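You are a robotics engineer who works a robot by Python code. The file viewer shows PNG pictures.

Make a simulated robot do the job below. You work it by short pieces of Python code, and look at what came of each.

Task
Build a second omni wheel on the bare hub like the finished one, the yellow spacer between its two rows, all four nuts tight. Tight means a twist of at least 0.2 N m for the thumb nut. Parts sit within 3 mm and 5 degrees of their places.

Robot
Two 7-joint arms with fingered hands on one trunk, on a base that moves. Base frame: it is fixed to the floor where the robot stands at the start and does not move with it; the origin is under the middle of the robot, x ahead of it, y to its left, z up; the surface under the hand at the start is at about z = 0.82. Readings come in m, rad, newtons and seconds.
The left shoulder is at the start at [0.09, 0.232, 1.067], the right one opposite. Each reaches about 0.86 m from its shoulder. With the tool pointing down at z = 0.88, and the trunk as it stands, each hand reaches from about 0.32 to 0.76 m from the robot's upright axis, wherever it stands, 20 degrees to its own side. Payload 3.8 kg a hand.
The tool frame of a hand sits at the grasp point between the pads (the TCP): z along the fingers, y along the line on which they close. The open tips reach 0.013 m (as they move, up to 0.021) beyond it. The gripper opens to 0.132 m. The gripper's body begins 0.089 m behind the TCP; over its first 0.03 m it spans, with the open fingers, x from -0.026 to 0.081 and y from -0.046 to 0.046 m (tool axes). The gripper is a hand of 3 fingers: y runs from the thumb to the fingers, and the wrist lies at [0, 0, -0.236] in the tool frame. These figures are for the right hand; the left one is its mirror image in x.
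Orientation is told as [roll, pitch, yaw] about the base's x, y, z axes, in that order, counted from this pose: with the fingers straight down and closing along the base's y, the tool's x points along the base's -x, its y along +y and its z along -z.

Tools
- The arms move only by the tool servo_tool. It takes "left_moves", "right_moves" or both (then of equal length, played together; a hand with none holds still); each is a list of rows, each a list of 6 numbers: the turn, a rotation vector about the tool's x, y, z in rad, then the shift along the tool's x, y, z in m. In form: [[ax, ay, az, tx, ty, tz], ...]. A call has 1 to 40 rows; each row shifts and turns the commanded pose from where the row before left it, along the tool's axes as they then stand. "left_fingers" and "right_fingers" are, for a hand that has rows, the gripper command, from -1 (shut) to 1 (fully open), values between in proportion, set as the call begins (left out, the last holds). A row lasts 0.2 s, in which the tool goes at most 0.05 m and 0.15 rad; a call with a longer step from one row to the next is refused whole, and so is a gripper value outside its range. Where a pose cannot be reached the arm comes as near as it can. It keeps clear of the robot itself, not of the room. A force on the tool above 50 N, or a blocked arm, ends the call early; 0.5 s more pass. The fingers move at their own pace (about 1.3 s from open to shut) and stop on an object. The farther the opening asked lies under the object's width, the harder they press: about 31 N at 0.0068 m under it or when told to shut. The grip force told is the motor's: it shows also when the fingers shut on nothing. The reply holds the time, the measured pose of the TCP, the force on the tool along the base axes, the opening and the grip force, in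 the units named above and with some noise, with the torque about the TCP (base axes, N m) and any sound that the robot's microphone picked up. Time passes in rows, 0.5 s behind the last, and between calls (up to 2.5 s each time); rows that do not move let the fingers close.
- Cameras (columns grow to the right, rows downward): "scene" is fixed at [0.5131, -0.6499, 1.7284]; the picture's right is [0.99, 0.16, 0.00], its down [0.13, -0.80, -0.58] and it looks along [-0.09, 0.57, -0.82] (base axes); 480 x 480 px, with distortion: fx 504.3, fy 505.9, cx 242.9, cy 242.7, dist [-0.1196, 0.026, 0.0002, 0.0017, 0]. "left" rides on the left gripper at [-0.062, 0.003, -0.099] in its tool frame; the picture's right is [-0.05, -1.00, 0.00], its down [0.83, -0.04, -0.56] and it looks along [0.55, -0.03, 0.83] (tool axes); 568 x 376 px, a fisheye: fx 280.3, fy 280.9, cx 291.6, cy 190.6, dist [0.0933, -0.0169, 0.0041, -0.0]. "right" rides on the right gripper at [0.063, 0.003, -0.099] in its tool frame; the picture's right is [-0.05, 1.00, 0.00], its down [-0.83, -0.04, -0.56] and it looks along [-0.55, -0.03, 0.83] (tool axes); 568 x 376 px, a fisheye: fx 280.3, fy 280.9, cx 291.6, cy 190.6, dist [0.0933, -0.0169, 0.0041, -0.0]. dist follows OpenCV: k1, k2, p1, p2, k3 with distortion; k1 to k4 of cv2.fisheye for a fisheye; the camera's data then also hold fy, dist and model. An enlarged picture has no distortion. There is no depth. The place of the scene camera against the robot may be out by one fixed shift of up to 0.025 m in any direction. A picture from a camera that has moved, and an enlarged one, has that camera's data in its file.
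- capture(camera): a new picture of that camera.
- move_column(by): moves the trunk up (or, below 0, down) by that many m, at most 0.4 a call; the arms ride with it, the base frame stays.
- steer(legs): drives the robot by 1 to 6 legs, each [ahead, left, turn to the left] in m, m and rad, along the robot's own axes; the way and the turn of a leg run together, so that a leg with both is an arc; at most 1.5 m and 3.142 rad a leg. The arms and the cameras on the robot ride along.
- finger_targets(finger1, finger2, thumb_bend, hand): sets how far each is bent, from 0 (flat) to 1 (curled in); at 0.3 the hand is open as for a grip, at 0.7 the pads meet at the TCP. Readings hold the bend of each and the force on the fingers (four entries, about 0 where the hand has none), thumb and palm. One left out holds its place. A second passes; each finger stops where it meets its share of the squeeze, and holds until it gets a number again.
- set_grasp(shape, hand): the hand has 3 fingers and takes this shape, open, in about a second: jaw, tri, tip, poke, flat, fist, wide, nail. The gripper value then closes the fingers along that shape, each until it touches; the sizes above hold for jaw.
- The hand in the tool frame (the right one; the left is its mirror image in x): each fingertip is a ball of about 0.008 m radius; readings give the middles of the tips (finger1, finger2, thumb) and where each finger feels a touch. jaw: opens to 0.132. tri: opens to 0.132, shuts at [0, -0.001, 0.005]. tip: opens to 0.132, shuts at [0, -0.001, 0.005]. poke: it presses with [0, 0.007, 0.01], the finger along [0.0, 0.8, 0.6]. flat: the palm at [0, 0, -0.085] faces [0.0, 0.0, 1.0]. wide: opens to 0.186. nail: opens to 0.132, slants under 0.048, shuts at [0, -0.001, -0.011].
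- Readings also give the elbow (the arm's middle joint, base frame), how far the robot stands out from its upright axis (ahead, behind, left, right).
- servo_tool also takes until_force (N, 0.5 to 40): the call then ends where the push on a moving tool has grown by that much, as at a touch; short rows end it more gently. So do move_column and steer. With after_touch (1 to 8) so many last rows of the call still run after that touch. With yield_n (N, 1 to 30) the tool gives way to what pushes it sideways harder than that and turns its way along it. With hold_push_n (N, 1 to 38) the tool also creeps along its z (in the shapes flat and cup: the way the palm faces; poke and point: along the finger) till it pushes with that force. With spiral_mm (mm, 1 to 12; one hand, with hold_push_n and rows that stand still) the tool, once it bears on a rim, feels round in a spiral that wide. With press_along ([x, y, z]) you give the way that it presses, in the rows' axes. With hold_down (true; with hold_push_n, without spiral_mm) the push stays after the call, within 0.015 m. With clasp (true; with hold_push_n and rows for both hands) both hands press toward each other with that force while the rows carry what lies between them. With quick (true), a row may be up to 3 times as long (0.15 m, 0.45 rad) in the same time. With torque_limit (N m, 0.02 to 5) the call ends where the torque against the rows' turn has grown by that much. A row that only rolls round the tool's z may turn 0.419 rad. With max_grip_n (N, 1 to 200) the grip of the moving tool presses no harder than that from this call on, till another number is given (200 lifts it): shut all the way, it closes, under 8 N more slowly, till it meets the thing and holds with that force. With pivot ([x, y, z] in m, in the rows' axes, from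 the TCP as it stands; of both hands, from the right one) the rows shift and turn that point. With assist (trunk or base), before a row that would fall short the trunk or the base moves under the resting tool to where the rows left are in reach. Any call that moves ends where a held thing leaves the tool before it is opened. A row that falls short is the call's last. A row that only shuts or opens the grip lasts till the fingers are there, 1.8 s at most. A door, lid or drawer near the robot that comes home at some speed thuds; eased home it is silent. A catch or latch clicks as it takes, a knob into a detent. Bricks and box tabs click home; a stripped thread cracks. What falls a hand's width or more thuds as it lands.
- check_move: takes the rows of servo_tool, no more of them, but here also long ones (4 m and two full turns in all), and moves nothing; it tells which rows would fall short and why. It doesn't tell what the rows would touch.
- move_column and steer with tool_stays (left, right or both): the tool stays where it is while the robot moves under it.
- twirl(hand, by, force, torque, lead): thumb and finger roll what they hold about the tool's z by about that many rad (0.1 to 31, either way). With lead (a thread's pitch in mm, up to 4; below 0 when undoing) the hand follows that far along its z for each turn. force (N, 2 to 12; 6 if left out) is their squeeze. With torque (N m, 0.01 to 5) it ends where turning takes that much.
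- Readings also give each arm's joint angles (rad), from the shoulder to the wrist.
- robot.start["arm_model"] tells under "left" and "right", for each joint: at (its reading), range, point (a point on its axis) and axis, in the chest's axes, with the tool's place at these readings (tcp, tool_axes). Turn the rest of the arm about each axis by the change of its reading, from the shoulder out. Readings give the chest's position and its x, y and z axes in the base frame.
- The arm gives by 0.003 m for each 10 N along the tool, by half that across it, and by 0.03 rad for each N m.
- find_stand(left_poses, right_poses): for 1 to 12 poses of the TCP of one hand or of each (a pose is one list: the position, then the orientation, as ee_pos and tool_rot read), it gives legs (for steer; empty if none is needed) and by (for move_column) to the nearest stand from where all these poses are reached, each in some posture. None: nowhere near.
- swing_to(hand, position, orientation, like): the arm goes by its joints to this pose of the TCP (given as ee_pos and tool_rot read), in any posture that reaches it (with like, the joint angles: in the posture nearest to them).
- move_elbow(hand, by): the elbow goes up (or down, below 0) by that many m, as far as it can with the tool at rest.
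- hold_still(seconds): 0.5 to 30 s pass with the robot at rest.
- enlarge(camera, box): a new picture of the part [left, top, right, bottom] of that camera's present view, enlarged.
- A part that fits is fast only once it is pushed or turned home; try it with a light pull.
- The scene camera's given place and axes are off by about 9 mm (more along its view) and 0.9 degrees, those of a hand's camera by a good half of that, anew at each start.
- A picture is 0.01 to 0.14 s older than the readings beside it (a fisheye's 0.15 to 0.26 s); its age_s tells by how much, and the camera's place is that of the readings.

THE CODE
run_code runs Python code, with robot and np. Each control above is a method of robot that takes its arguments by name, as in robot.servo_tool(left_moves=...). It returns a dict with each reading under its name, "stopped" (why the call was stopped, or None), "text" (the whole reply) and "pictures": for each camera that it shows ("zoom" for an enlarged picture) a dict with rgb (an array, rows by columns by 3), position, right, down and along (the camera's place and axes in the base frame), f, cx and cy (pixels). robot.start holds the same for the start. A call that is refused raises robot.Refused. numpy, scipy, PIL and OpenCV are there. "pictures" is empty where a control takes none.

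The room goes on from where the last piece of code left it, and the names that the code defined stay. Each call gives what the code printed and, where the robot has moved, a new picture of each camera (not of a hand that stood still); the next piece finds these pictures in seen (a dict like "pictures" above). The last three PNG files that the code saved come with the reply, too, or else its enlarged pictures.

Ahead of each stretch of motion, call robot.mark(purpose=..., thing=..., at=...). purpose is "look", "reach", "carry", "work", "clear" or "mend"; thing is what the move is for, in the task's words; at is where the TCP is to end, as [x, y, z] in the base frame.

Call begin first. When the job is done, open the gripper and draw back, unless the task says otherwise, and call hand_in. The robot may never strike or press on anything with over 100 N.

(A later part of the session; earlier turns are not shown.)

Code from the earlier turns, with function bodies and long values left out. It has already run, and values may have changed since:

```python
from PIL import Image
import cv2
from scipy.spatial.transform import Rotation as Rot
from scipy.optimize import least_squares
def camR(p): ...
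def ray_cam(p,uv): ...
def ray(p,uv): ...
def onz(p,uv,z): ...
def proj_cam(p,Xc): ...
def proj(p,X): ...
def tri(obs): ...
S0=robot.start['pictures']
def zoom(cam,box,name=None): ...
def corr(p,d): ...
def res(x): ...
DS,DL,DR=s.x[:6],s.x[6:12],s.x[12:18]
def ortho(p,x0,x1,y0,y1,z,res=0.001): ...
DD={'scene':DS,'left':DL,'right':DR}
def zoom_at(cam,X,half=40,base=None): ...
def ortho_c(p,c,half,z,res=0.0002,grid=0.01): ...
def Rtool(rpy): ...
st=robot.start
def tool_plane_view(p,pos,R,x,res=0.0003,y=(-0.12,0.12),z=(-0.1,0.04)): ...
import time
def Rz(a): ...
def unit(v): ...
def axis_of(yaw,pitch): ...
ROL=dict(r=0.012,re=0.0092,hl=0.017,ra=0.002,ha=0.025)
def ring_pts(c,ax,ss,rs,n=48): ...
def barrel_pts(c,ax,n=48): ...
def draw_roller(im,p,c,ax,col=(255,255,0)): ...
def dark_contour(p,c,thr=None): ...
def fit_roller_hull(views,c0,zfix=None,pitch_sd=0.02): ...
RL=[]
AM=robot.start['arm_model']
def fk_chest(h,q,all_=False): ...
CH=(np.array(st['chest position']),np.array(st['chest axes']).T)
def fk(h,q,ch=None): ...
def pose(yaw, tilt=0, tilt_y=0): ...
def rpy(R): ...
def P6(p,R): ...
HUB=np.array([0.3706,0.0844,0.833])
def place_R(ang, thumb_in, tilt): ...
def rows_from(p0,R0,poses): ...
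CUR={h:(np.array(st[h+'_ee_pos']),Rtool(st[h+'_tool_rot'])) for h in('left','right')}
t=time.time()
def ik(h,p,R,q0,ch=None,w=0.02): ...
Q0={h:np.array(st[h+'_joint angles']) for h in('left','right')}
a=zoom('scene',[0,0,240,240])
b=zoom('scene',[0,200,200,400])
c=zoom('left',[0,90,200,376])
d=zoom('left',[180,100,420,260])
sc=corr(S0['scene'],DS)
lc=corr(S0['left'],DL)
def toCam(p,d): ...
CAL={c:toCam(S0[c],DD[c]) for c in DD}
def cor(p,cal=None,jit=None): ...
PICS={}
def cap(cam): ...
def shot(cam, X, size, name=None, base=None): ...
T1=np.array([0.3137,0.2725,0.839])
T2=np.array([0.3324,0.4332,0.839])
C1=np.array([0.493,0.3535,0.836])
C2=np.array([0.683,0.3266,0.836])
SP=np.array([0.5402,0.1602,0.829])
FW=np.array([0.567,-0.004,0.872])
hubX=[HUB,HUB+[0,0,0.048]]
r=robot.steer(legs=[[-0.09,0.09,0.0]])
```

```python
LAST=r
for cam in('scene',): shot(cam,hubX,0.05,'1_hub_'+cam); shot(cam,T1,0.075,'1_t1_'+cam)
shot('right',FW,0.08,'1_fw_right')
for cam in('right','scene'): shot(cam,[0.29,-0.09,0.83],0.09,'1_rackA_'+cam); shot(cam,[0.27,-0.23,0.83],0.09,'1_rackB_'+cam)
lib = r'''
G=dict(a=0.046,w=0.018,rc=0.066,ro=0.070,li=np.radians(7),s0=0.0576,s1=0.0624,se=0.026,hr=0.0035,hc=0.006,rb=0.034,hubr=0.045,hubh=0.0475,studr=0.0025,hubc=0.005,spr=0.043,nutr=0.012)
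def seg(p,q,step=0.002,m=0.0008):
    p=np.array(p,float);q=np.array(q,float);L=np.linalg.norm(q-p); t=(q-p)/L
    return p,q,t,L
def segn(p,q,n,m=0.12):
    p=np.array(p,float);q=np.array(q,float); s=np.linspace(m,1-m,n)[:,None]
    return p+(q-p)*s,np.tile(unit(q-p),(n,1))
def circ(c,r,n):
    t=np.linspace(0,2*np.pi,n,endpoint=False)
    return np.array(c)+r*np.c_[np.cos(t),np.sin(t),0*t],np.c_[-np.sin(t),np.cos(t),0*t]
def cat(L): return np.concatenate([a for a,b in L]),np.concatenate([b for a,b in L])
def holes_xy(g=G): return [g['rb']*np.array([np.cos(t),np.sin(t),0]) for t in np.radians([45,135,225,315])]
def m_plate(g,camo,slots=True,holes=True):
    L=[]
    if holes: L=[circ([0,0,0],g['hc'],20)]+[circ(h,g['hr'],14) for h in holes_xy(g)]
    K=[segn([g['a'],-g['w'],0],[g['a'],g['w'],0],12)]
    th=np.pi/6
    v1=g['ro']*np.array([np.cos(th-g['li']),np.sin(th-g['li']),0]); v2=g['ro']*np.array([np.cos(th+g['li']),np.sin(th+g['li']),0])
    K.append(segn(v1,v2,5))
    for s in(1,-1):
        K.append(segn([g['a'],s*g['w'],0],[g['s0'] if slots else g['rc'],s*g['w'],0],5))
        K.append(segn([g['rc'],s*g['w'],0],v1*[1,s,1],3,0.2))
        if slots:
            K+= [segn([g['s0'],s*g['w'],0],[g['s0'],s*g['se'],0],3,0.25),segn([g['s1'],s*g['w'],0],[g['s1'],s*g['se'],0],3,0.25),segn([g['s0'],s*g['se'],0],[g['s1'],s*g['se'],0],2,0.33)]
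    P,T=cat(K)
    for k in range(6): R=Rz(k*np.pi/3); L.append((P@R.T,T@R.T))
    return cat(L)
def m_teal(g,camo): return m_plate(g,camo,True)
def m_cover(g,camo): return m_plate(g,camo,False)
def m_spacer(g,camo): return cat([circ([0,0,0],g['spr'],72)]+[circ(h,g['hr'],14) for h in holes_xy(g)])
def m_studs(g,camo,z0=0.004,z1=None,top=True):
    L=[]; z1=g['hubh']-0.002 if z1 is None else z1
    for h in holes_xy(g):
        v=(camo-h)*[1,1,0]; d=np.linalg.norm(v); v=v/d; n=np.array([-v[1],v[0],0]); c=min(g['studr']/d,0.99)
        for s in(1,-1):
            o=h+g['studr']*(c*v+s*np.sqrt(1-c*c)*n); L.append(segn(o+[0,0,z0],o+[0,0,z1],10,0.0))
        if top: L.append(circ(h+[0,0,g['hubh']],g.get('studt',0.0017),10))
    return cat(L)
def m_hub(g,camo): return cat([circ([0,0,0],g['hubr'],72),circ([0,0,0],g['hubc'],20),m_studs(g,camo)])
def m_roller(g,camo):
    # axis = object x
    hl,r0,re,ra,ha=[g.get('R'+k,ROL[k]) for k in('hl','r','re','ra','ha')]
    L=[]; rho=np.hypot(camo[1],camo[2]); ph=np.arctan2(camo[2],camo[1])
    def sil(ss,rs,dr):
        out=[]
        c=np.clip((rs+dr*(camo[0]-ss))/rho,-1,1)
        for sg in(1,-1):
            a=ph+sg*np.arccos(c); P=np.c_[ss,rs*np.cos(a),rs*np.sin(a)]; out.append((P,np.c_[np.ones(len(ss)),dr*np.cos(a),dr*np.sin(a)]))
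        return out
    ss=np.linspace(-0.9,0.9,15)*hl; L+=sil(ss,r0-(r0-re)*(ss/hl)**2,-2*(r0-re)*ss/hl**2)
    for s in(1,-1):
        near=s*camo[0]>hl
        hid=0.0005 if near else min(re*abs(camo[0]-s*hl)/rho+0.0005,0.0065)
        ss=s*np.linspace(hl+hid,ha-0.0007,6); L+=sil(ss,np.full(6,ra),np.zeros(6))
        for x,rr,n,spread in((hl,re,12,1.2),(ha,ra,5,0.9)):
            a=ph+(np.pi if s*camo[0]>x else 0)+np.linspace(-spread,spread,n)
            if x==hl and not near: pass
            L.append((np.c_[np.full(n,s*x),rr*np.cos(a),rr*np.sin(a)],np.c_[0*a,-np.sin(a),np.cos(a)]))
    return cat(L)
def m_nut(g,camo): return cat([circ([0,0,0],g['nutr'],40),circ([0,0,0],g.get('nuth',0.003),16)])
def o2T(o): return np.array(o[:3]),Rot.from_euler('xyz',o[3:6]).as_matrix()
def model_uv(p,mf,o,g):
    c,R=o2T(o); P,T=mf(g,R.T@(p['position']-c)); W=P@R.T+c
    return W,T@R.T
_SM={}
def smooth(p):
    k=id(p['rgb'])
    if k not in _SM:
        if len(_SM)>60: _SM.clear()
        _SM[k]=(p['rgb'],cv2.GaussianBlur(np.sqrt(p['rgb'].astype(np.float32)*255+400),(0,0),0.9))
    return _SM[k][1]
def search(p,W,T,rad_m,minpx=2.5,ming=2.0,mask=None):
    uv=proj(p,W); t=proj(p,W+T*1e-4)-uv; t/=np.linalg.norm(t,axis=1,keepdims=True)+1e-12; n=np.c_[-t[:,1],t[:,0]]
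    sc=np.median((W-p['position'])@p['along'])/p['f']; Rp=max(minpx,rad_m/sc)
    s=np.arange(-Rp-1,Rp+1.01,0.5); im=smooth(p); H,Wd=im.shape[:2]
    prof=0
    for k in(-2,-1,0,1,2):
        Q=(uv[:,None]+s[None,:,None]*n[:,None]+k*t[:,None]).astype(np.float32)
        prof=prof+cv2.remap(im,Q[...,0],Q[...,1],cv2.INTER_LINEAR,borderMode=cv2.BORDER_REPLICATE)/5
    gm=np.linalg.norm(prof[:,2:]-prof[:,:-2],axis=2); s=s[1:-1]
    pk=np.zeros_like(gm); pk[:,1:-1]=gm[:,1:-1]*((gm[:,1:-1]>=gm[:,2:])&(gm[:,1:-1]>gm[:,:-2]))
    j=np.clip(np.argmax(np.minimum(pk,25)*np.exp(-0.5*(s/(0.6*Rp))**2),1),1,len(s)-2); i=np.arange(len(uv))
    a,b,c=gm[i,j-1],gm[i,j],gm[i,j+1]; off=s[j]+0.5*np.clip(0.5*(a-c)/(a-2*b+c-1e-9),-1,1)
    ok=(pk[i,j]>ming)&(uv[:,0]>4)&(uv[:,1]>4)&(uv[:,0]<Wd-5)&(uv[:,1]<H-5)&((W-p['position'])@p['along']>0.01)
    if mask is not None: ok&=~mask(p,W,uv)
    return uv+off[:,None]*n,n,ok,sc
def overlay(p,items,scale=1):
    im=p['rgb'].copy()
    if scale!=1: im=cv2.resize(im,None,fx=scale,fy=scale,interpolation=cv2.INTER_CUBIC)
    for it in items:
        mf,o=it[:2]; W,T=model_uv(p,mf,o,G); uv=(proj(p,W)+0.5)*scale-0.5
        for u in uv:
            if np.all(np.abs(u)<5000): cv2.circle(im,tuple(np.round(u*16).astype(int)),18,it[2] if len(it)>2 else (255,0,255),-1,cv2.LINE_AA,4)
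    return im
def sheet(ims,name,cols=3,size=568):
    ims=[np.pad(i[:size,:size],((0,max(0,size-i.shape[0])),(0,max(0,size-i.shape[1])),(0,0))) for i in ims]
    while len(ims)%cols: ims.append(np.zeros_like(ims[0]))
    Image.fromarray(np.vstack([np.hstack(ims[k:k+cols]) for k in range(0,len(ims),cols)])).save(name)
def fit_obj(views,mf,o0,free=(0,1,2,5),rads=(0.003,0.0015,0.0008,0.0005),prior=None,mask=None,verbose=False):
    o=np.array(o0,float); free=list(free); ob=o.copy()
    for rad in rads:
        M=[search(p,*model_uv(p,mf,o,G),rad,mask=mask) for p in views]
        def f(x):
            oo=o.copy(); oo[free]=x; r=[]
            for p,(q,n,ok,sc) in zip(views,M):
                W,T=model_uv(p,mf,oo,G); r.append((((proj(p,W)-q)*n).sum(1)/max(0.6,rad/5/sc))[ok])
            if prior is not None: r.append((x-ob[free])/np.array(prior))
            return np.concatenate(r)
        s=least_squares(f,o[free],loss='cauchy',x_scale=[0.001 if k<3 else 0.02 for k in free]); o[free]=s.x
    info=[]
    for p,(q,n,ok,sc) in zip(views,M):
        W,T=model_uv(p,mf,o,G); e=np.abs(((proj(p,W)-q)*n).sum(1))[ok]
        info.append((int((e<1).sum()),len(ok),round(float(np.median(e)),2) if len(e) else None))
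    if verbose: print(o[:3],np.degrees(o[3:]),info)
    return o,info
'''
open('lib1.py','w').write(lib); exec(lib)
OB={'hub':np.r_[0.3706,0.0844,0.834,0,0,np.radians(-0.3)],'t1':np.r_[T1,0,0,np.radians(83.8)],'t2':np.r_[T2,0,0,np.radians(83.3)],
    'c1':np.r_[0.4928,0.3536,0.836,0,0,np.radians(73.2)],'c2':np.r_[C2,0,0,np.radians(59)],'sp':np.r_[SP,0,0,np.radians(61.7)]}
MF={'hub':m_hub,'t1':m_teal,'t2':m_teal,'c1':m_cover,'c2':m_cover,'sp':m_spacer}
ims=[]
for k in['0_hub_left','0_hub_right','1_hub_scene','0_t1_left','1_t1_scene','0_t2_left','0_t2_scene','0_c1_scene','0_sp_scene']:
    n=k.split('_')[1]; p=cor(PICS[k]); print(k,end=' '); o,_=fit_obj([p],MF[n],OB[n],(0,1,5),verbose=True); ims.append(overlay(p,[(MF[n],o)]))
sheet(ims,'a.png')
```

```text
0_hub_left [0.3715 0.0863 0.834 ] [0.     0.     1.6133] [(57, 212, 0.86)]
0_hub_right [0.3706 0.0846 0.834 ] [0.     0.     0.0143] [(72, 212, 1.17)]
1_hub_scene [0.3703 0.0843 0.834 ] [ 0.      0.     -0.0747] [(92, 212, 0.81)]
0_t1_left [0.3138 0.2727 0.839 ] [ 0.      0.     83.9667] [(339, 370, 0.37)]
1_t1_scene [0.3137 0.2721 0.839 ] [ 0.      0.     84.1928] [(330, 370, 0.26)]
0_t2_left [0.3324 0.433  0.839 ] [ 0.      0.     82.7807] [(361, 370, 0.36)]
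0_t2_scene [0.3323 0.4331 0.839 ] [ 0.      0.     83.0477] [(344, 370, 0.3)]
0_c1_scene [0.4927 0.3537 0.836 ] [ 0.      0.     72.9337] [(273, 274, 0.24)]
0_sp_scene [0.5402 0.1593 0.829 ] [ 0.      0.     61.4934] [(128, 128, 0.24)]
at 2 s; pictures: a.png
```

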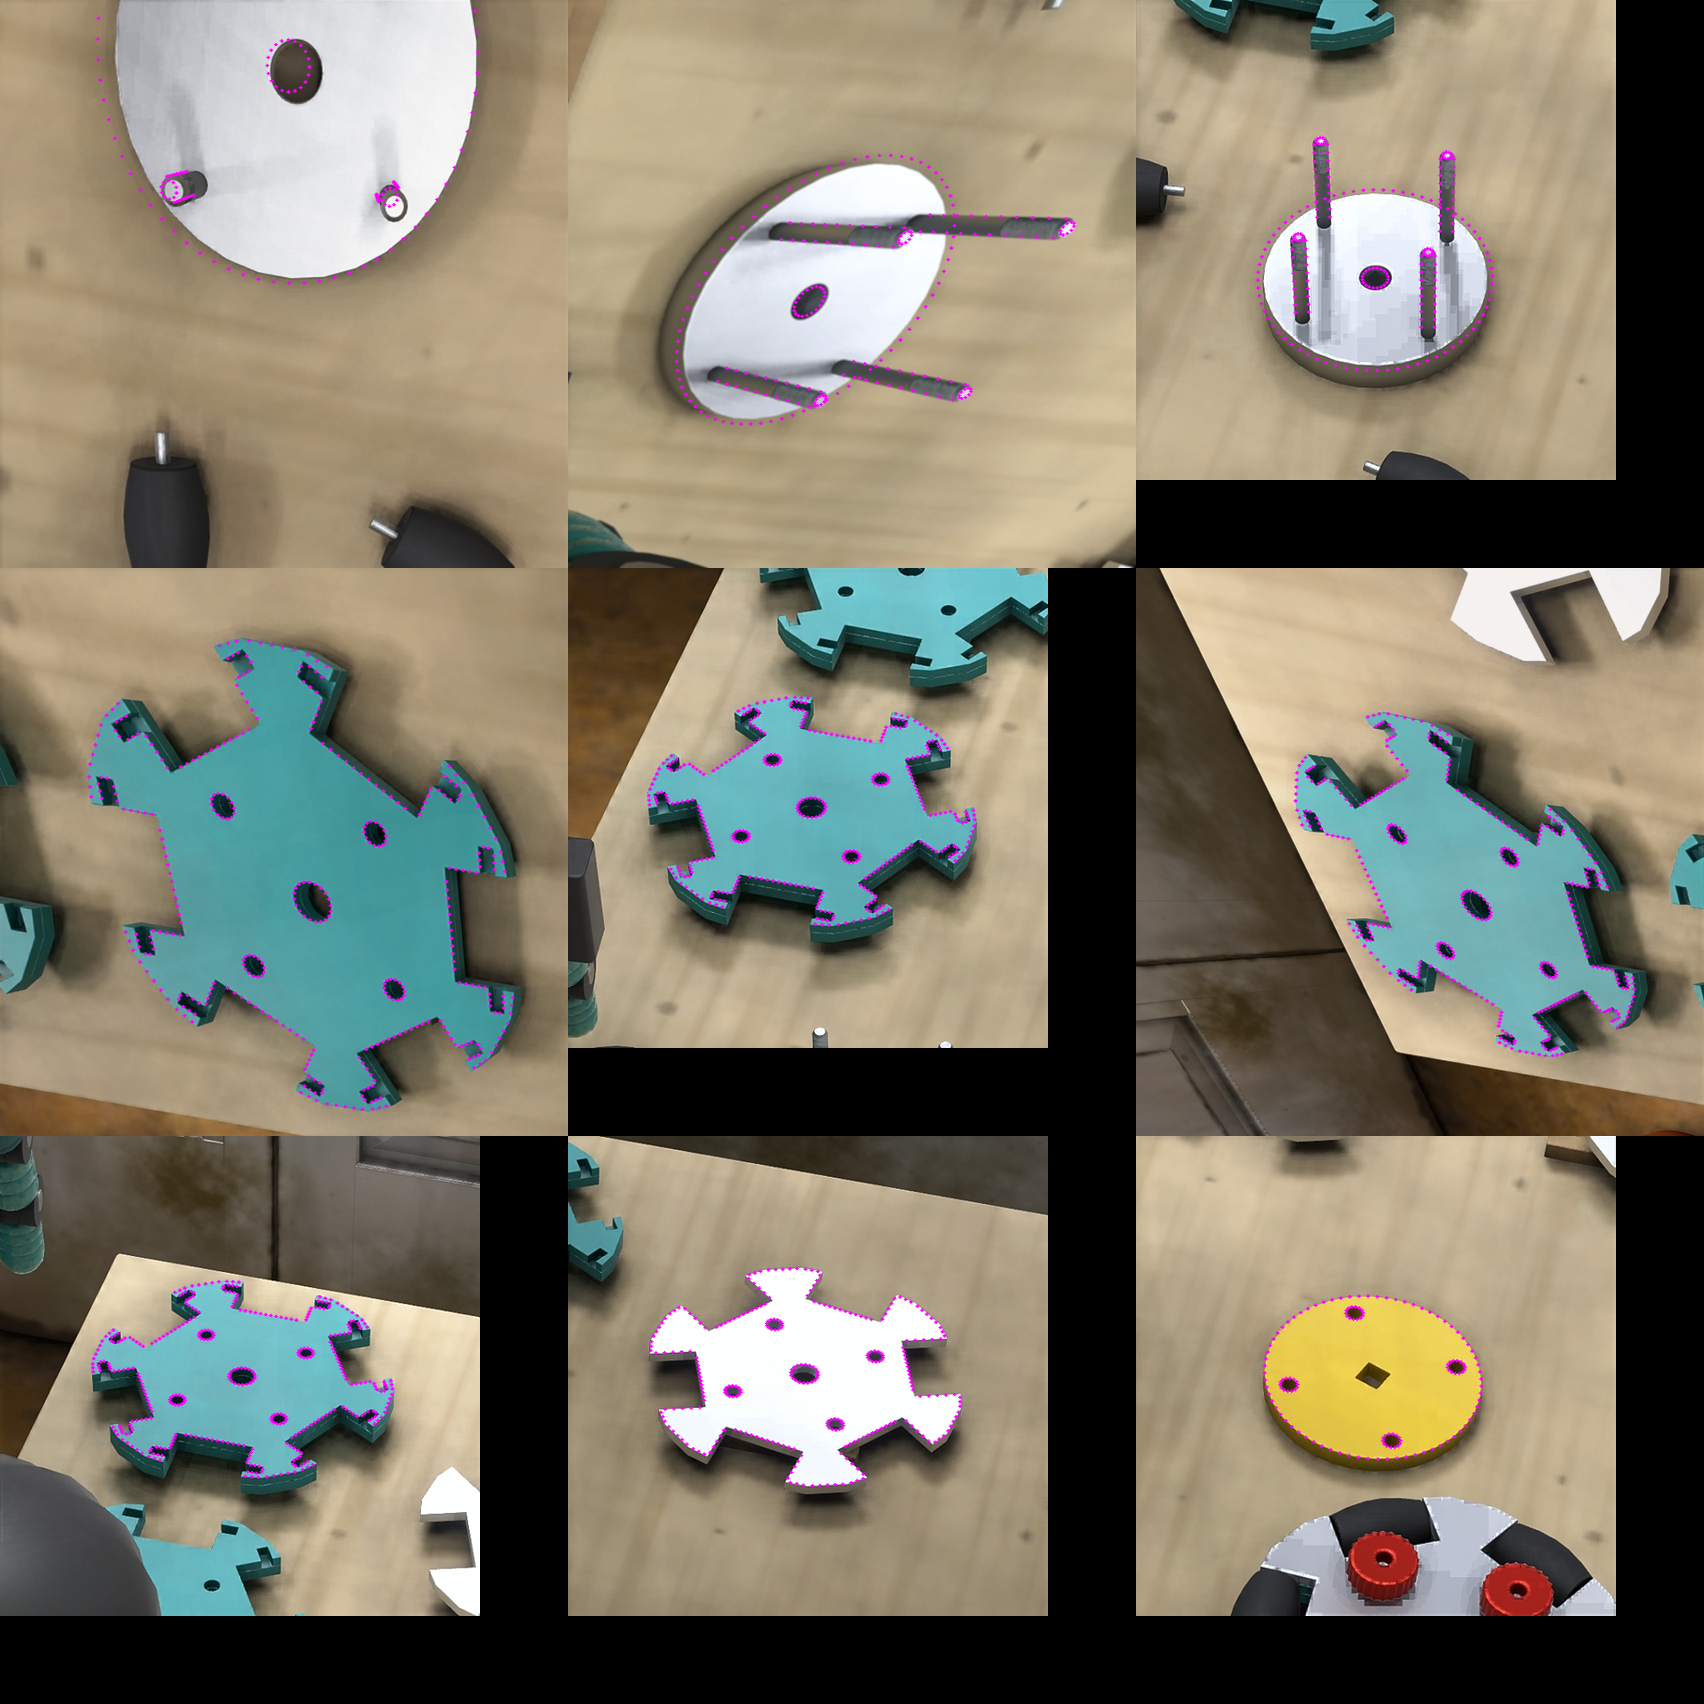

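```python
G['hubr']=0.043; G['hubc']=0.006
lib2=r'''
from scipy.spatial.transform import Slerp
def meas(r,h): return np.array(r[h+'_ee_pos']),Rtool(r[h+'_tool_rot'])
def rv(R): return Rot.from_matrix(R).as_rotvec()
def ex(v): return Rot.from_rotvec(v).as_matrix()
def dense(p0,R0,wps,rnd=0.03):
    # waypoints -> dense path with rounded corners; rotation spread evenly between waypoints that name one
    P=[np.array(p0,float)]+[np.array(w[0],float) for w in wps]; Rs=[R0]+[w[1] for w in wps]
    pts=[P[0]]; tag=[0.0]
    for i in range(1,len(P)):
        if i<len(P)-1:
            a=P[i]-P[i-1]; b=P[i+1]-P[i]; la=np.linalg.norm(a); lb=np.linalg.norm(b)
            fa=min(rnd/max(la,1e-9),0.5); fb=min(rnd/max(lb,1e-9),0.5)
            A=P[i]-a*fa; B=P[i]+b*fb; t0=tag[-1]; s0=pts[-1]
            for u in np.linspace(0,1,31)[1:]: pts.append(s0+(A-s0)*u); tag.append(t0+(i-fa-t0)*u)
            for u in np.linspace(0,1,21)[1:]: pts.append((1-u)**2*A+2*u*(1-u)*P[i]+u*u*B); tag.append(i-fa+(fa+fb)*u)
        else:
            t0=tag[-1]; s0=pts[-1]
            for u in np.linspace(0,1,31)[1:]: pts.append(s0+(P[i]-s0)*u); tag.append(t0+(i-t0)*u)
    pts=np.array(pts); tag=np.array(tag); ks=[i for i,R in enumerate(Rs) if R is not None]
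    L=np.r_[0,np.cumsum(np.linalg.norm(np.diff(pts,axis=0),axis=1))]+tag*1e-6
    Lk=np.interp(ks,tag,L)
    return pts,Slerp(Lk,Rot.from_matrix([Rs[k] for k in ks]))(np.clip(L,Lk[0],Lk[-1]))
def sample(pts,rots,v=0.04,w=0.13,n=None,ramp=2.5):
    c=np.maximum(np.linalg.norm(np.diff(pts,axis=0),axis=1)/v,(rots[:-1].inv()*rots[1:]).magnitude()/w)+1e-9
    C=np.r_[0,np.cumsum(c)]; tot=C[-1]
    m=max(1,int(np.ceil(tot)))
    while True:
        k=np.arange(m)+0.5; sp=np.minimum(1,np.minimum(k,m-k)/ramp+0.15)
        if (sp.sum()>=tot and (n is None or m>=n)): break
        m+=1
    s=np.cumsum(sp)/sp.sum()*tot; s[-1]=tot; s=np.minimum(s,tot)
    return list(zip(np.c_[[np.interp(s,C,pts[:,j]) for j in range(3)]].T,Slerp(C,rots)(s).as_matrix()))
def plan(h,wps,v=0.04,w=0.13,n=None,rnd=0.03,hold=0):
    ps=sample(*dense(*CMD[h],wps,rnd),v,w,n); return ps+[ps[-1]]*hold
def brief(r,h):
    s='%s t=%.1f stop=%s pos=%s rot=%s F=%s T=%s w=%.4f grip=%.1f'%(h,r['time'],r['stopped'],np.array(r[h+'_ee_pos']),np.round(np.degrees(r[h+'_tool_rot']),1),r[h+'_contact_force'],r[h+'_wrist_torque'],r[h+'_width'],r[h+'_finger_force'])
    s+='\n   q=%s tips=%s ff=%s'%(r[h+'_joint angles'],r[h+'_fingertips'],r[h+'_finger forces'])
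    known=('time','left_','right_','trunk travel','robot x','stands out','chest')
    ex_=[l for l in r['text'].split('\n') if not l.startswith(known)]
    print(s+('\n   '+' | '.join(ex_) if ex_ else ''))
LOG=[]
def run(P,check=True,quiet=False,gain=0.3,**kw):
    global LAST,CH
    mv={h+'_moves':rows_from(*CMD[h],ps) for h,ps in P.items()}
    if check:
        c=robot.check_move(**mv)
        if 'every row is in reach' not in c['text']: raise RuntimeError(c['text'])
    r=robot.servo_tool(**mv,**kw); LAST=r; CH=(np.array(r['chest position']),np.array(r['chest axes']).T)
    for h,ps in P.items():
        p,R=ps[-1]; pm,Rm=meas(r,h); e=pm-p; er=rv(Rm@R.T); LOG.append((h,r['time'],p,R,pm,Rm))
        if r['stopped'] or np.linalg.norm(e)>0.004 or kw.get('hold_push_n') or kw.get('yield_n'): CMD[h]=(pm,Rm)
        else: CMD[h]=(p+gain*e,ex(gain*er)@R)
        if not quiet: brief(r,h); print('   rows',len(ps),'err mm',np.round(e*1000,1),'deg',np.round(np.degrees(er),2))
    return r
def go(h,wps,fingers=None,v=0.04,w=0.13,n=None,rnd=0.03,hold=0,**kw):
    if fingers is not None: kw[h+'_fingers']=float(fingers)
    return run({h:plan(h,wps,v,w,n,rnd,hold)},**kw)
def grip(h,val,n=1,**kw): return run({h:[CMD[h]]*n},check=False,**{h+'_fingers':float(val)},**kw)
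def mark(purpose,thing,at): robot.mark(purpose=purpose,thing=thing,at=[float(round(a,4)) for a in at])
def opening(wd,full=0.132): return float(np.clip(2*wd/full-1,-1,1))
'''
open('lib2.py','w').write(lib2); exec(lib2)
CMD={h:meas(LAST,h) for h in('left','right')}
for wps in([([0.3137,0.2725,0.95],pose(24))],[([0.3137,0.2725,0.95],pose(24)),([0.3137,0.2725,0.835],pose(24)),([0.3137,0.2725,0.91],pose(24)),([0.37,0.084,0.91],pose(-60)),([0.37,0.084,0.838],pose(-60))]):
    print(robot.check_move(left_moves=rows_from(*CMD['left'],wps))['text'])
mark('reach','teal seat plate',[0.3137,0.2725,0.95])
r=robot.set_grasp(shape='wide',hand='left'); brief(r,'left')
r=go('left',[([0.3137,0.2725,0.95],pose(24))],fingers=opening(0.156,0.186))
```

```text
every row is in reach
left fingertips at the last pose, as now bent (base frame): [[0.294, 0.345, 0.945], [0.272, 0.335, 0.945], [0.343, 0.204, 0.946]]
every row is in reach
left fingertips at the last pose, as now bent (base frame): [[0.439, 0.111, 0.833], [0.427, 0.132, 0.833], [0.304, 0.046, 0.834]]
left t=2.9 stop=None pos=[0.2096 0.1586 1.1223] rot=[-0.1  0.  -0.1] F=[0.5, 0.3, -0.2] T=[-0.03, 0.03, -0.03] w=0.1857 grip=0.1
   q=[2.642, 1.019, -1.068, 1.962, -0.754, 1.841, 0.171] tips=[[-0.012, 0.1021, -0.0135], [0.012, 0.1018, -0.0131], [-0.0003, -0.1008, -0.015]] ff=[0.0, 0.0, 0.1, 0.0, 0.0, 0.0]
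left t=4.9 stop=None pos=[0.3104 0.2725 0.9499] rot=[ 0.1  0.2 23.9] F=[0.7, 0.0, 0.1] T=[0.04, 0.01, 0.03] w=0.1557 grip=0.1
   q=[2.203, 1.389, -1.253, 2.194, -1.173, 1.632, 0.175] tips=[[-0.012, 0.0862, -0.0017], [0.012, 0.0858, -0.0018], [-0.0001, -0.0872, -0.0024]] ff=[0.0, 0.0, 0.0, 0.1, 0.0, 0.0]
   left joints allow a turn about the tool's z of: [3.316, -2.793]
   rows 8 err mm [-3.3  0.  -0.1] deg [-0.04  0.23 -0.11]
at 5 s; pictures: scene, left
```

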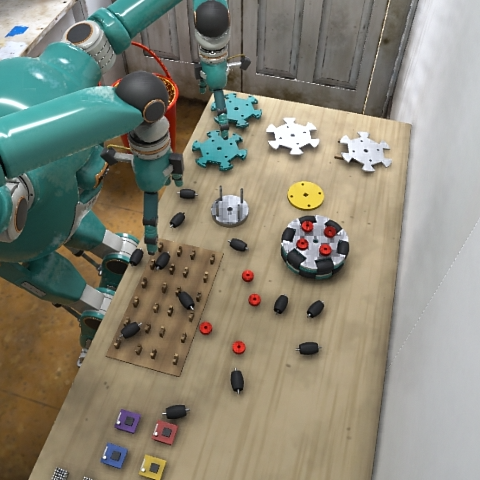

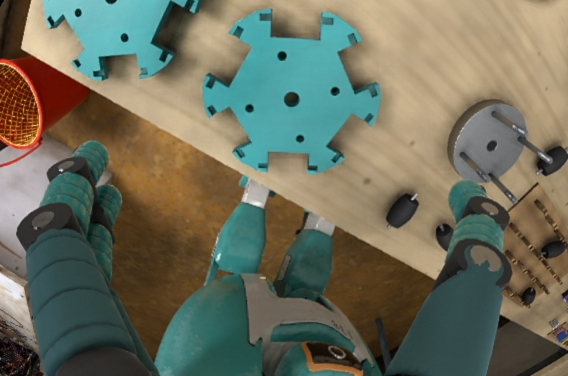

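```python
print(LAST['text'])
p=cap('left'); print(p['position'],camR(p))
shot('left',OB['t1'][:3],0.075,'2_t1_left'); shot('left',OB['t2'][:3],0.075,'2_t2_left'); shot('left',hubX,0.05,'2_hub_left')
lib3=r'''
def bundle(keys,gfree=(),rads=(0.002,0.001,0.0006),jit=(0.0006,0.0012),calsd={'left':(0.003,0.005),'right':(0.003,0.005),'scene':(0.016,0.012)},tilt=0.001,fixed=(),show=True,init=True):
    cams=sorted({PICS[k]['cam'] for k in keys}); obs=sorted({k.split('_')[1] for k in keys})
    sts=sorted({(k.split('_')[0],PICS[k]['cam']) for k in keys if PICS[k]['cam']!='scene'})
    gs=np.array([0.001 if k!='li' else 0.02 for k in gfree])
    x=np.r_[np.concatenate([CAL[c] for c in cams]),np.concatenate([OB[o] for o in obs]),np.concatenate([JIT.get(s,np.zeros(6)) for s in sts]),[G[k] for k in gfree]]
    nc,no,ns=len(cams),len(obs),len(sts); g0=np.array([G[k] for k in gfree])
    def parts(x):
        B=x[:6*(nc+no+ns)].reshape(-1,6); g=dict(G); g.update(zip(gfree,x[6*(nc+no+ns):]))
        return dict(zip(cams,B[:nc])),dict(zip(obs,B[nc:nc+no])),dict(zip(sts,B[nc+no:])),g
    def view(k,C,J): p=PICS[k]; return cor(p,C[p['cam']],J.get((k.split('_')[0],p['cam'])))
    for it,rad in enumerate(rads):
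        C,O,J,g=parts(x); M={}
        for k in keys:
            p=view(k,C,J); n=k.split('_')[1]; o=O[n]
            if it==0 and init: o,_=fit_obj([p],MF[n],o,(0,1,2,5),rads=(0.004,0.002,0.001),prior=[0.01,0.01,0.002,0.05]); M[k]=search(p,*model_uv(p,MF[n],o,g),0.0007)
            else: M[k]=search(p,*model_uv(p,MF[n],o,g),rad)
        def f(x,rep=False):
            C,O,J,g=parts(x); r=[]
            for k in keys:
                p=view(k,C,J); n=k.split('_')[1]; q,nn,ok,sc=M[k]; e=((proj(p,model_uv(p,MF[n],O[n],g)[0])-q)*nn).sum(1)[ok]
                if rep: print('  ',k,len(e),'med px %.2f'%np.median(np.abs(e)),'mm/px %.2f'%(sc*1000))
                s=6.0 if (it==0 and init) else 0.7
                r.append(np.sign(e)*np.sqrt(np.log1p((e/s)**2))*(s/0.7)*0.6)
            for c in cams: r.append(C[c]/np.repeat(calsd[c],3))
            for s in sts: r.append(J[s]/np.repeat(jit,3))
            for o in obs: r.append(O[o][3:5]/(tilt if not o.startswith('r') else 0.02))
            if 't1' in O and 't2' in O: r.append([(O['t1'][2]-O['t2'][2])/0.0001])
            if 'c1' in O and 'c2' in O: r.append([(O['c1'][2]-O['c2'][2])/0.0001])
            if len(gfree): r.append((x[6*(nc+no+ns):]-g0)/gs)
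            return np.concatenate(r)
        xs=np.r_[np.tile([.001]*3+[.005]*3,nc+no+ns),gs]
        s=least_squares(f,x,x_scale=xs,max_nfev=12); x=s.x
    C,O,J,g=parts(x)
    if show:
        f(x,True); sd=np.sqrt(np.diag(np.linalg.inv(s.jac.T@s.jac)))
        for i,c in enumerate(cams): print(c,np.round(C[c][:3]*1000,2),np.round(np.degrees(C[c][3:]),3),'sd',np.round(sd[6*i:6*i+3]*1000,2),np.round(np.degrees(sd[6*i+3:6*i+6]),2))
        for o in obs: print(o,O[o][:3],np.degrees(O[o][3:]))
        for s_ in sts: print(s_,np.round(J[s_][:3]*1000,2),np.round(np.degrees(J[s_][3:]),3))
        print({k:round(float(g[k]),5) for k in gfree})
    return C,O,J,g
def accept(B):
    C,O,J,g=B; CAL.update(C); OB.update(O); JIT.update(J); G.update(g)
'''
open('lib3.py','w').write(lib3); exec(lib3); JIT={}
G['studt']=0.0017
keys=['0_hub_left','0_hub_right','1_hub_scene','0_t1_left','1_t1_scene','0_t2_left','0_t2_scene','0_c1_scene','0_c1_left','0_c2_scene','0_sp_scene','2_t1_left','2_t2_left','2_hub_left']
t=time.time(); B=bundle(keys,('a','w','rc','ro','li','s0','s1','se','hr','hc','hubr','hubh','studr','hubc','studt')); print(time.time()-t)
C,O,J,g=B
sheet([overlay(cor(PICS[k],C[PICS[k]['cam']],J.get((k[0],PICS[k]['cam']))),[(MF[k.split('_')[1]],O[k.split('_')[1]])]) for k in['2_t1_left','2_t2_left','2_hub_left','0_hub_left','0_hub_right','0_c1_left']],'a.png')
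```

```text
time: 4.9
left_ee_pos: [0.3104, 0.2725, 0.9499]
left_tool_rot: [0.001, 0.004, 0.417]
left_contact_force: [0.7, 0.0, 0.1]
left_wrist_torque: [0.04, 0.01, 0.03]
left_width: 0.1557
left_finger_force: 0.1
left_shape: wide
left_bend: [0.19, 0.19, 0.11]
left_finger forces: [0.0, 0.0, 0.0, 0.1, 0.0, 0.0]
left_fingertips: [[-0.012, 0.0862, -0.0017], [0.012, 0.0858, -0.0018], [-0.0001, -0.0872, -0.0024]]
left_joint angles: [2.203, 1.389, -1.253, 2.194, -1.173, 1.632, 0.175]
left_elbow: [0.2137, 0.5538, 1.1575]
right_ee_pos: [0.2937, -0.124, 1.0552]
right_tool_rot: [0.002, 0.0, -0.002]
right_contact_force: [-0.7, -0.2, 0.9]
right_wrist_torque: [0.02, -0.02, 0.03]
right_width: 0.1317
right_finger_force: 0.1
right_shape: jaw
right_bend: [0.3, 0.3, 0.3]
right_finger forces: [0.0, 0.0, 0.0, 0.0, 0.0, 0.0]
right_fingertips: [[0.0114, 0.0738, 0.0047], [-0.0118, 0.0738, 0.0052], [-0.0004, -0.0748, 0.0042]]
right_joint angles: [0.335, 2.527, 0.606, 1.927, -0.637, 1.473, 2.363]
right_elbow: [0.0743, -0.3247, 1.2942]
left joints allow a turn about the tool's z of: [3.316, -2.793]
trunk travel left (down, up): [-0.35, 0.132]
robot x, y, heading: [-0.088, 0.0925, -0.006]
stands out: [0.482, 0.28, 0.526, 0.493]
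chest position: [-0.0432, 0.0931, 1.0496]
chest axes: [[0.875, -0.0015, -0.4841], [0.0017, 1.0, -0.0001], [0.4841, -0.0007, 0.875]]
[0.3672 0.3033 1.0494] [[ 0.4547 -0.7378 -0.4989]
 [-0.8907 -0.378  -0.2528]
 [-0.0021  0.5593 -0.829 ]]
   0_hub_left 123 med px 0.25 mm/px 0.23
   0_hub_right 208 med px 0.18 mm/px 0.36
   1_hub_scene 210 med px 0.14 mm/px 0.38
   0_t1_left 370 med px 0.09 mm/px 0.34
   1_t1_scene 370 med px 0.09 mm/px 0.42
   0_t2_left 370 med px 0.13 mm/px 0.49
   0_t2_scene 370 med px 0.11 mm/px 0.46
   0_c1_scene 274 med px 0.07 mm/px 0.44
   0_c1_left 8 med px 0.22 mm/px 0.30
   0_c2_scene 138 med px 1.00 mm/px 0.44
   0_sp_scene 128 med px 0.13 mm/px 0.40
   2_t1_left 370 med px 0.13 mm/px 0.30
   2_t2_left 268 med px 0.14 mm/px 0.29
   2_hub_left 207 med px 0.25 mm/px 0.29
left [ 0.35  3.88 -1.9 ] [-0.176  0.2   -0.235] sd [1.75 1.74 2.  ] [0.07 0.1  0.14]
right [-0.63 -2.98  2.02] [-0.156 -0.018 -0.193] sd [1.77 1.92 2.05] [0.11 0.14 0.16]
scene [-11.28  -0.12   9.81] [0.834 0.911 0.762] sd [2.82 2.04 2.2 ] [0.04 0.1  0.14]
c1 [0.4908 0.357  0.8341] [-0.0037  0.0059 72.8845]
c2 [0.6808 0.3292 0.8341] [ 0.0082  0.0091 60.1502]
hub [0.3693 0.0851 0.835 ] [ 0.0029  0.0146 -0.0727]
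sp [0.5386 0.1629 0.826 ] [ 0.0012 -0.0014 61.4648]
t1 [0.3121 0.2737 0.8392] [-0.0059 -0.0127 84.1445]
t2 [0.3303 0.4348 0.8391] [ 0.0115  0.0122 82.9765]
('0', 'left') [-0.38 -0.08  0.25] [-0.07  -0.076 -0.116]
('0', 'right') [-0.03 -0.12  0.08] [-0.009 -0.001 -0.011]
('2', 'left') [ 0.39  0.24 -0.32] [0.06  0.087 0.102]
{'a': 0.04597, 'w': 0.01799, 'rc': 0.06654, 'ro': 0.07042, 'li': 0.12544, 's0': 0.05761, 's1': 0.06266, 'se': 0.02597, 'hr': 0.00339, 'hc': 0.00605, 'hubr': 0.04273, 'hubh': 0.04738, 'studr': 0.00284, 'hubc': 0.00614, 'studt': 0.00195}
66.98619484901428
at 5 s; pictures: a.png
```

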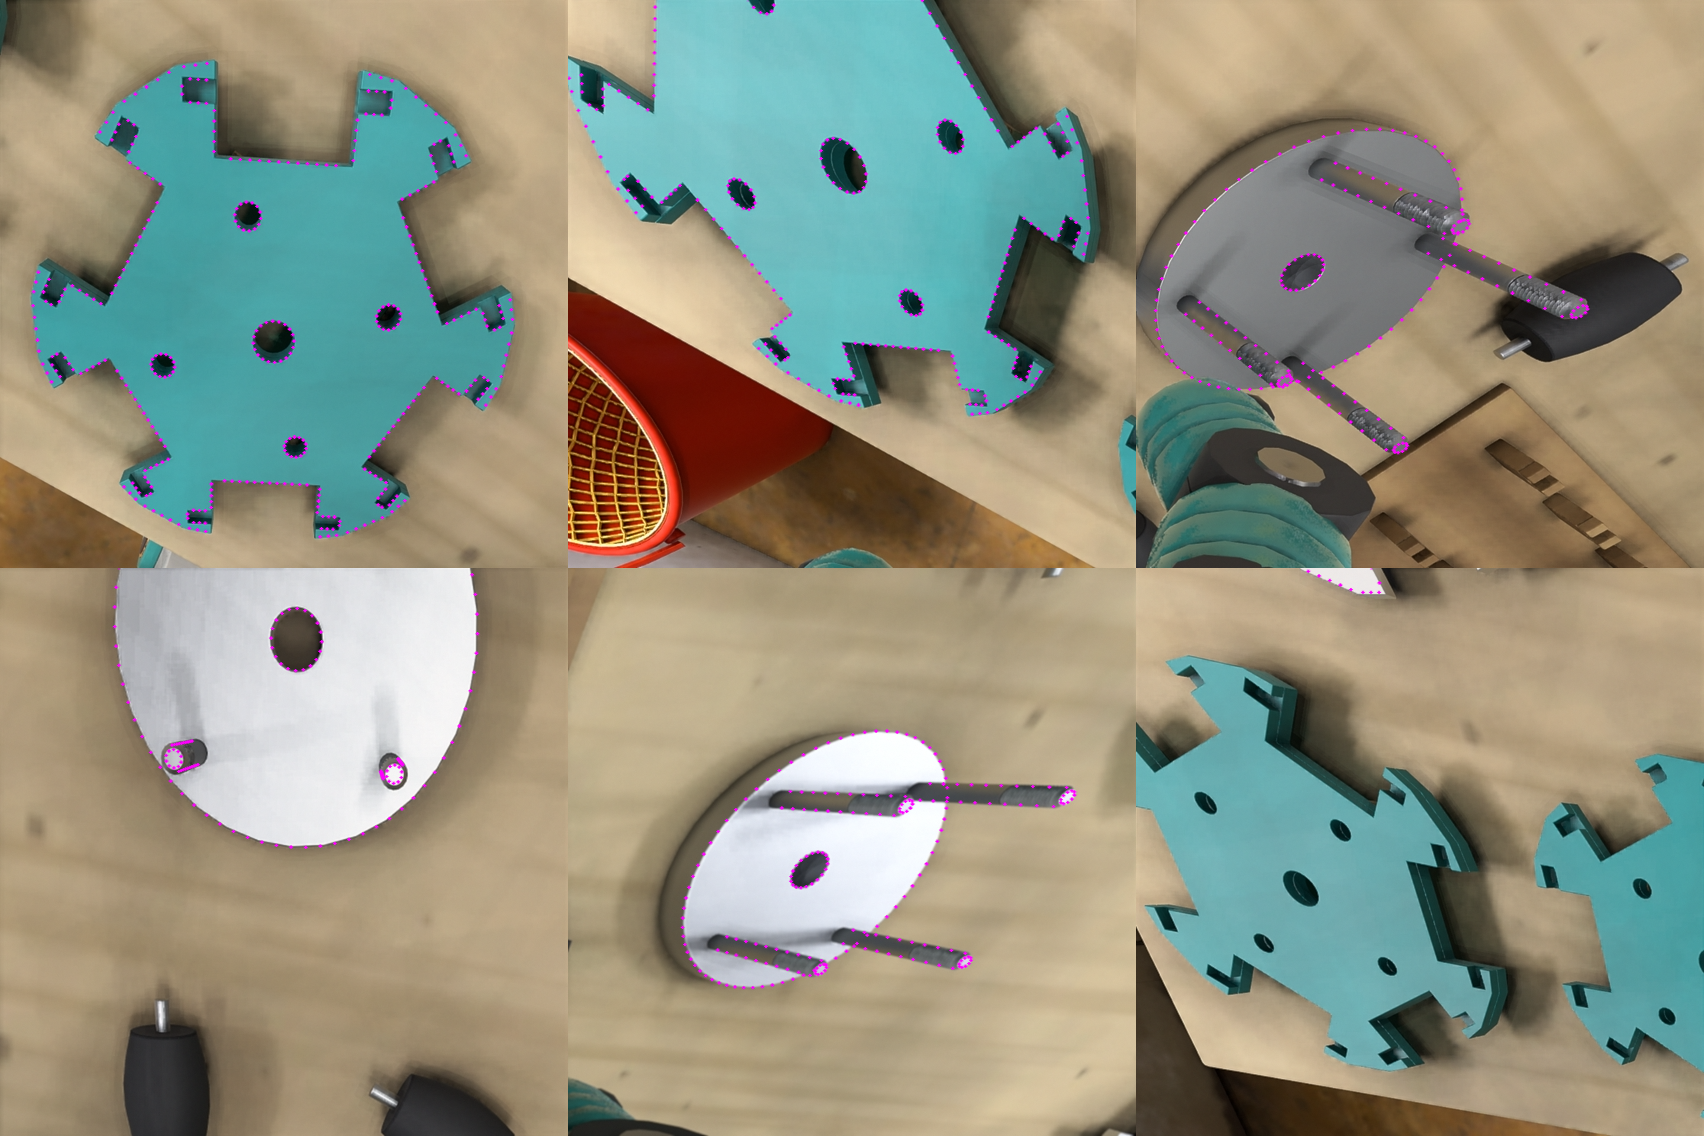

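```python
accept(B); OB['c2'][5]=np.radians(59)
NOM={'left':(np.array([-0.062,0.003,-0.099]),np.array([[-0.0531,-0.9986,-0.0008],[0.8306,-0.0442,-0.555],[0.5542,-0.0293,0.8319]]).T)}
NOM['right']=(np.array([0.063,0.003,-0.099]),np.array([[-0.0531,0.9986,-0.0008],[-0.8306,-0.0442,-0.555],[-0.5542,-0.0293,0.8319]]).T)
for h in NOM:
    U,_,V=np.linalg.svd(NOM[h][1]); NOM[h]=(np.array([-0.0622 if h=='left' else 0.0622,0.0034,-0.099]),U@V)
def in_tool(p,cal=None):
    q=dict(p); c,R=NOM[p['cam']]; q['position']=c; q['right'],q['down'],q['along']=R.T; return cor(q,cal)
def at_pose(p,pos,R):
    q=in_tool(p); q['position']=pos+R@q['position']
    for k in('right','down','along'): q[k]=R@q[k]
    return q
def shot_tool(h,X,size,name=None):
    base=cap(h); pc=in_tool(base); X=np.atleast_2d(X); H,W=base['rgb'].shape[:2]
    P=np.concatenate([x+size*np.vstack([np.eye(3),-np.eye(3)]) for x in X]); uv=proj(pc,P)
    lo=np.maximum(uv.min(0),0); hi=np.minimum(uv.max(0),[W,H]); m=(lo+hi)/2; hh=np.maximum((hi-lo)/2,(W/12)); m=np.clip(m,hh,np.array([W,H])-hh)
    p=dict(zoom(h,[m[0]-hh[0],m[1]-hh[1],m[0]+hh[0],m[1]+hh[1]])); p['cam']=h
    if name: PICS[name]=p
    return p
def m_ball(g,camo,r=0.008):
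    d=np.linalg.norm(camo); v=camo/d; e1=unit(np.array([0,0,1.])-v*v[2]); e2=np.cross(v,e1); t=np.linspace(-1.45,1.45,25)[:,None]
    return v*r*r/d+r*np.sqrt(1-(r/d)**2)*(np.cos(t)*e1+np.sin(t)*e2),-np.sin(t)*e1+np.cos(t)*e2
ims=[]
for h in('left','right'):
    tips=np.array(LAST[h+'_fingertips'])
    for nm,X in(('f',tips[:2]),('t',tips[2:])):
        p=shot_tool(h,X,0.014,'tip_%s_%s'%(h,nm)); ims.append(overlay(in_tool(p),[(m_ball,np.r_[x,0,0,0]) for x in X]))
sheet(ims,'a.png',2)
```

```text
at 5 s; pictures: a.png
```

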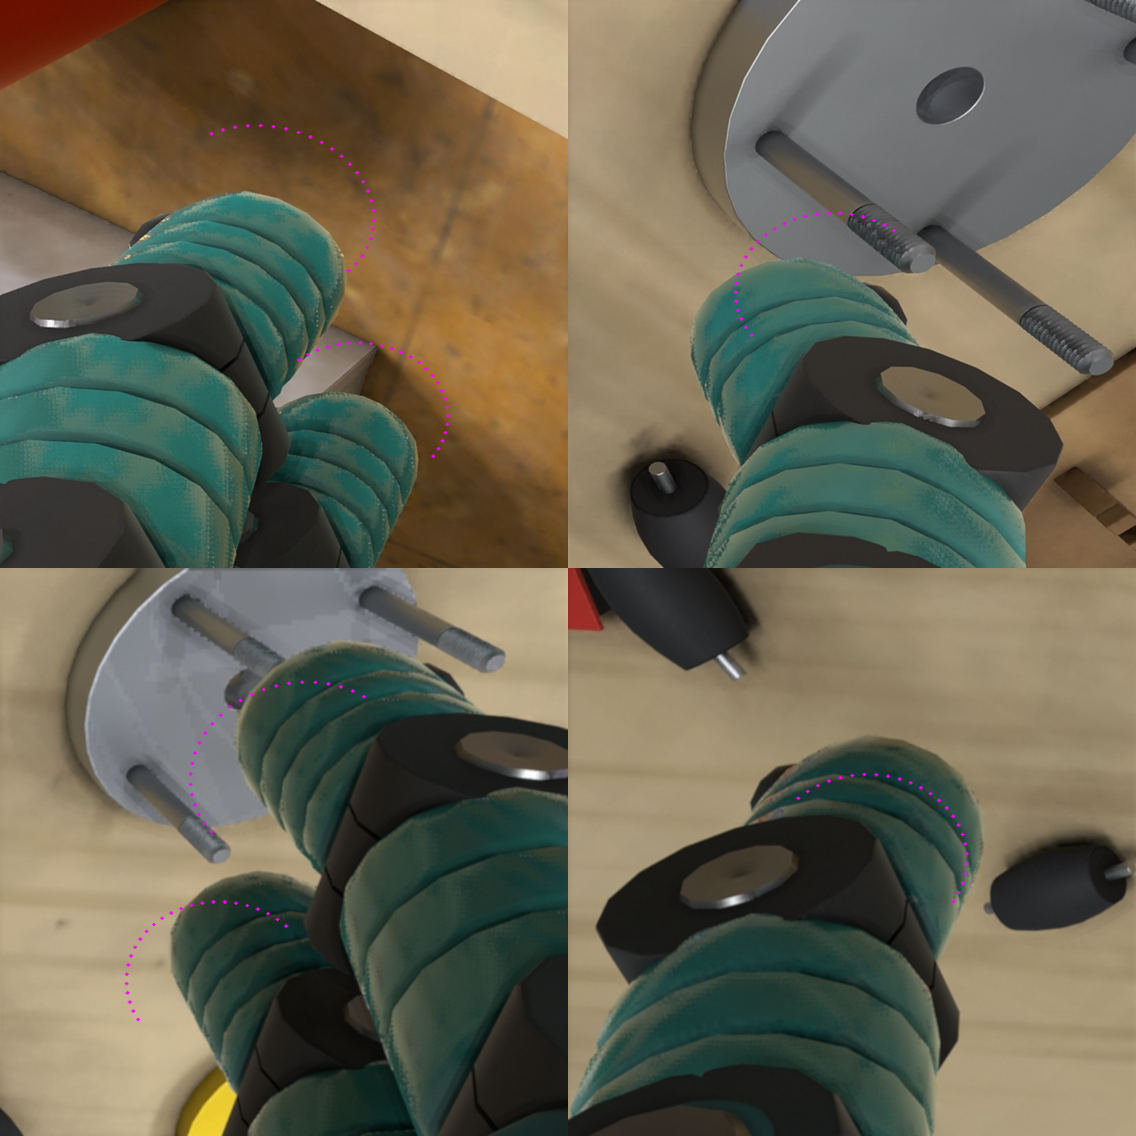

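```python
TP={'left':[('tip_left_f',0,[(200,203),(245,192),(290,207),(325,230),(343,262),(342,290)]),('tip_left_f',1,[(310,398),(345,393),(380,403),(405,425),(417,455),(415,475)]),('tip_left_t',2,[(125,345),(132,305),(152,282),(187,264),(222,259),(257,265)])],
    'right':[('tip_right_f',0,[(240,182),(238,152),(255,115),(290,87),(340,74),(375,78)]),('tip_right_f',1,[(172,392),(171,367),(187,335),(215,314),(255,305),(285,309)]),('tip_right_t',2,[(262,177),(312,168),(352,177),(387,200),(410,237),(415,272)])]}
TIPS0={h:np.array(LAST[h+'_fingertips']) for h in TP}
TIPS0['right'][:,0]=[0.012,-0.012,0]; TIPS0['left'][:,0]=[-0.012,0.012,0]
def tipres(h,cal,rad):
    r=[]
    for k,i,uv in TP[h]:
        p=in_tool(PICS[k],cal); r+=list(np.linalg.norm(np.cross(ray(p,uv),TIPS0[h][i]-p['position']),axis=1)-rad)
    return np.array(r)
TIPCAL={}
for h in TP:
    for sdr in(0.0001,0.001):
        s=least_squares(lambda x:np.r_[tipres(h,x[:6],x[6])/0.0003,(x[3:6]-CAL[h][3:])/0.002,(x[6]-0.008)/sdr],np.r_[CAL[h],0.008],x_scale=0.001)
        print(h,np.round(s.x*1000,2),np.round(tipres(h,s.x[:6],s.x[6])*1000,2),'tool frame',NOM[h][1]@s.x[:3]*1000)
    TIPCAL[h]=s.x[:6]
ims=[]
for h in TP:
    for k,ii in((TP[h][0][0],[0,1]),(TP[h][2][0],[2])): ims.append(overlay(in_tool(PICS[k],TIPCAL[h]),[(m_ball,np.r_[TIPS0[h][i],0,0,0]) for i in ii]))
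sheet(ims,'a.png',2)
```

```text
left [ 4.4  -1.39 -3.24 -3.48  2.33  1.29  7.92] [-0.94 -0.26 -0.38 -0.01  0.13  0.03  0.    0.35  0.32  0.03 -0.24 -0.45 -0.09  0.    0.    0.1   0.26  0.41] tool frame [-3.182  -4.2324 -1.9241]
left [ 4.35 -0.9  -3.82 -3.42  2.43  1.27  7.47] [-0.65 -0.22 -0.48 -0.1   0.15  0.21  0.11  0.29  0.17 -0.08 -0.19 -0.24  0.16  0.01 -0.08  0.02  0.28  0.59] tool frame [-3.0933 -4.1861 -2.6776]
right [-3.51 -0.1   4.21 -2.64 -0.01 -4.17  7.96] [-0.09  0.19  0.31  0.17 -0.25 -0.64 -0.56 -0.22  0.06  0.19  0.13 -0.04  0.3   0.13 -0.04 -0.14 -0.09  0.23] tool frame [-2.0689 -3.6193  3.5618]
right [-3.5   0.19  3.85 -2.6  -0.03 -4.16  7.71] [-0.01  0.2   0.27  0.13 -0.22 -0.53 -0.47 -0.22 -0.01  0.12  0.11  0.02  0.43  0.14 -0.09 -0.19 -0.07  0.38] tool frame [-2.1018 -3.6114  3.0984]
at 5 s; pictures: a.png
```

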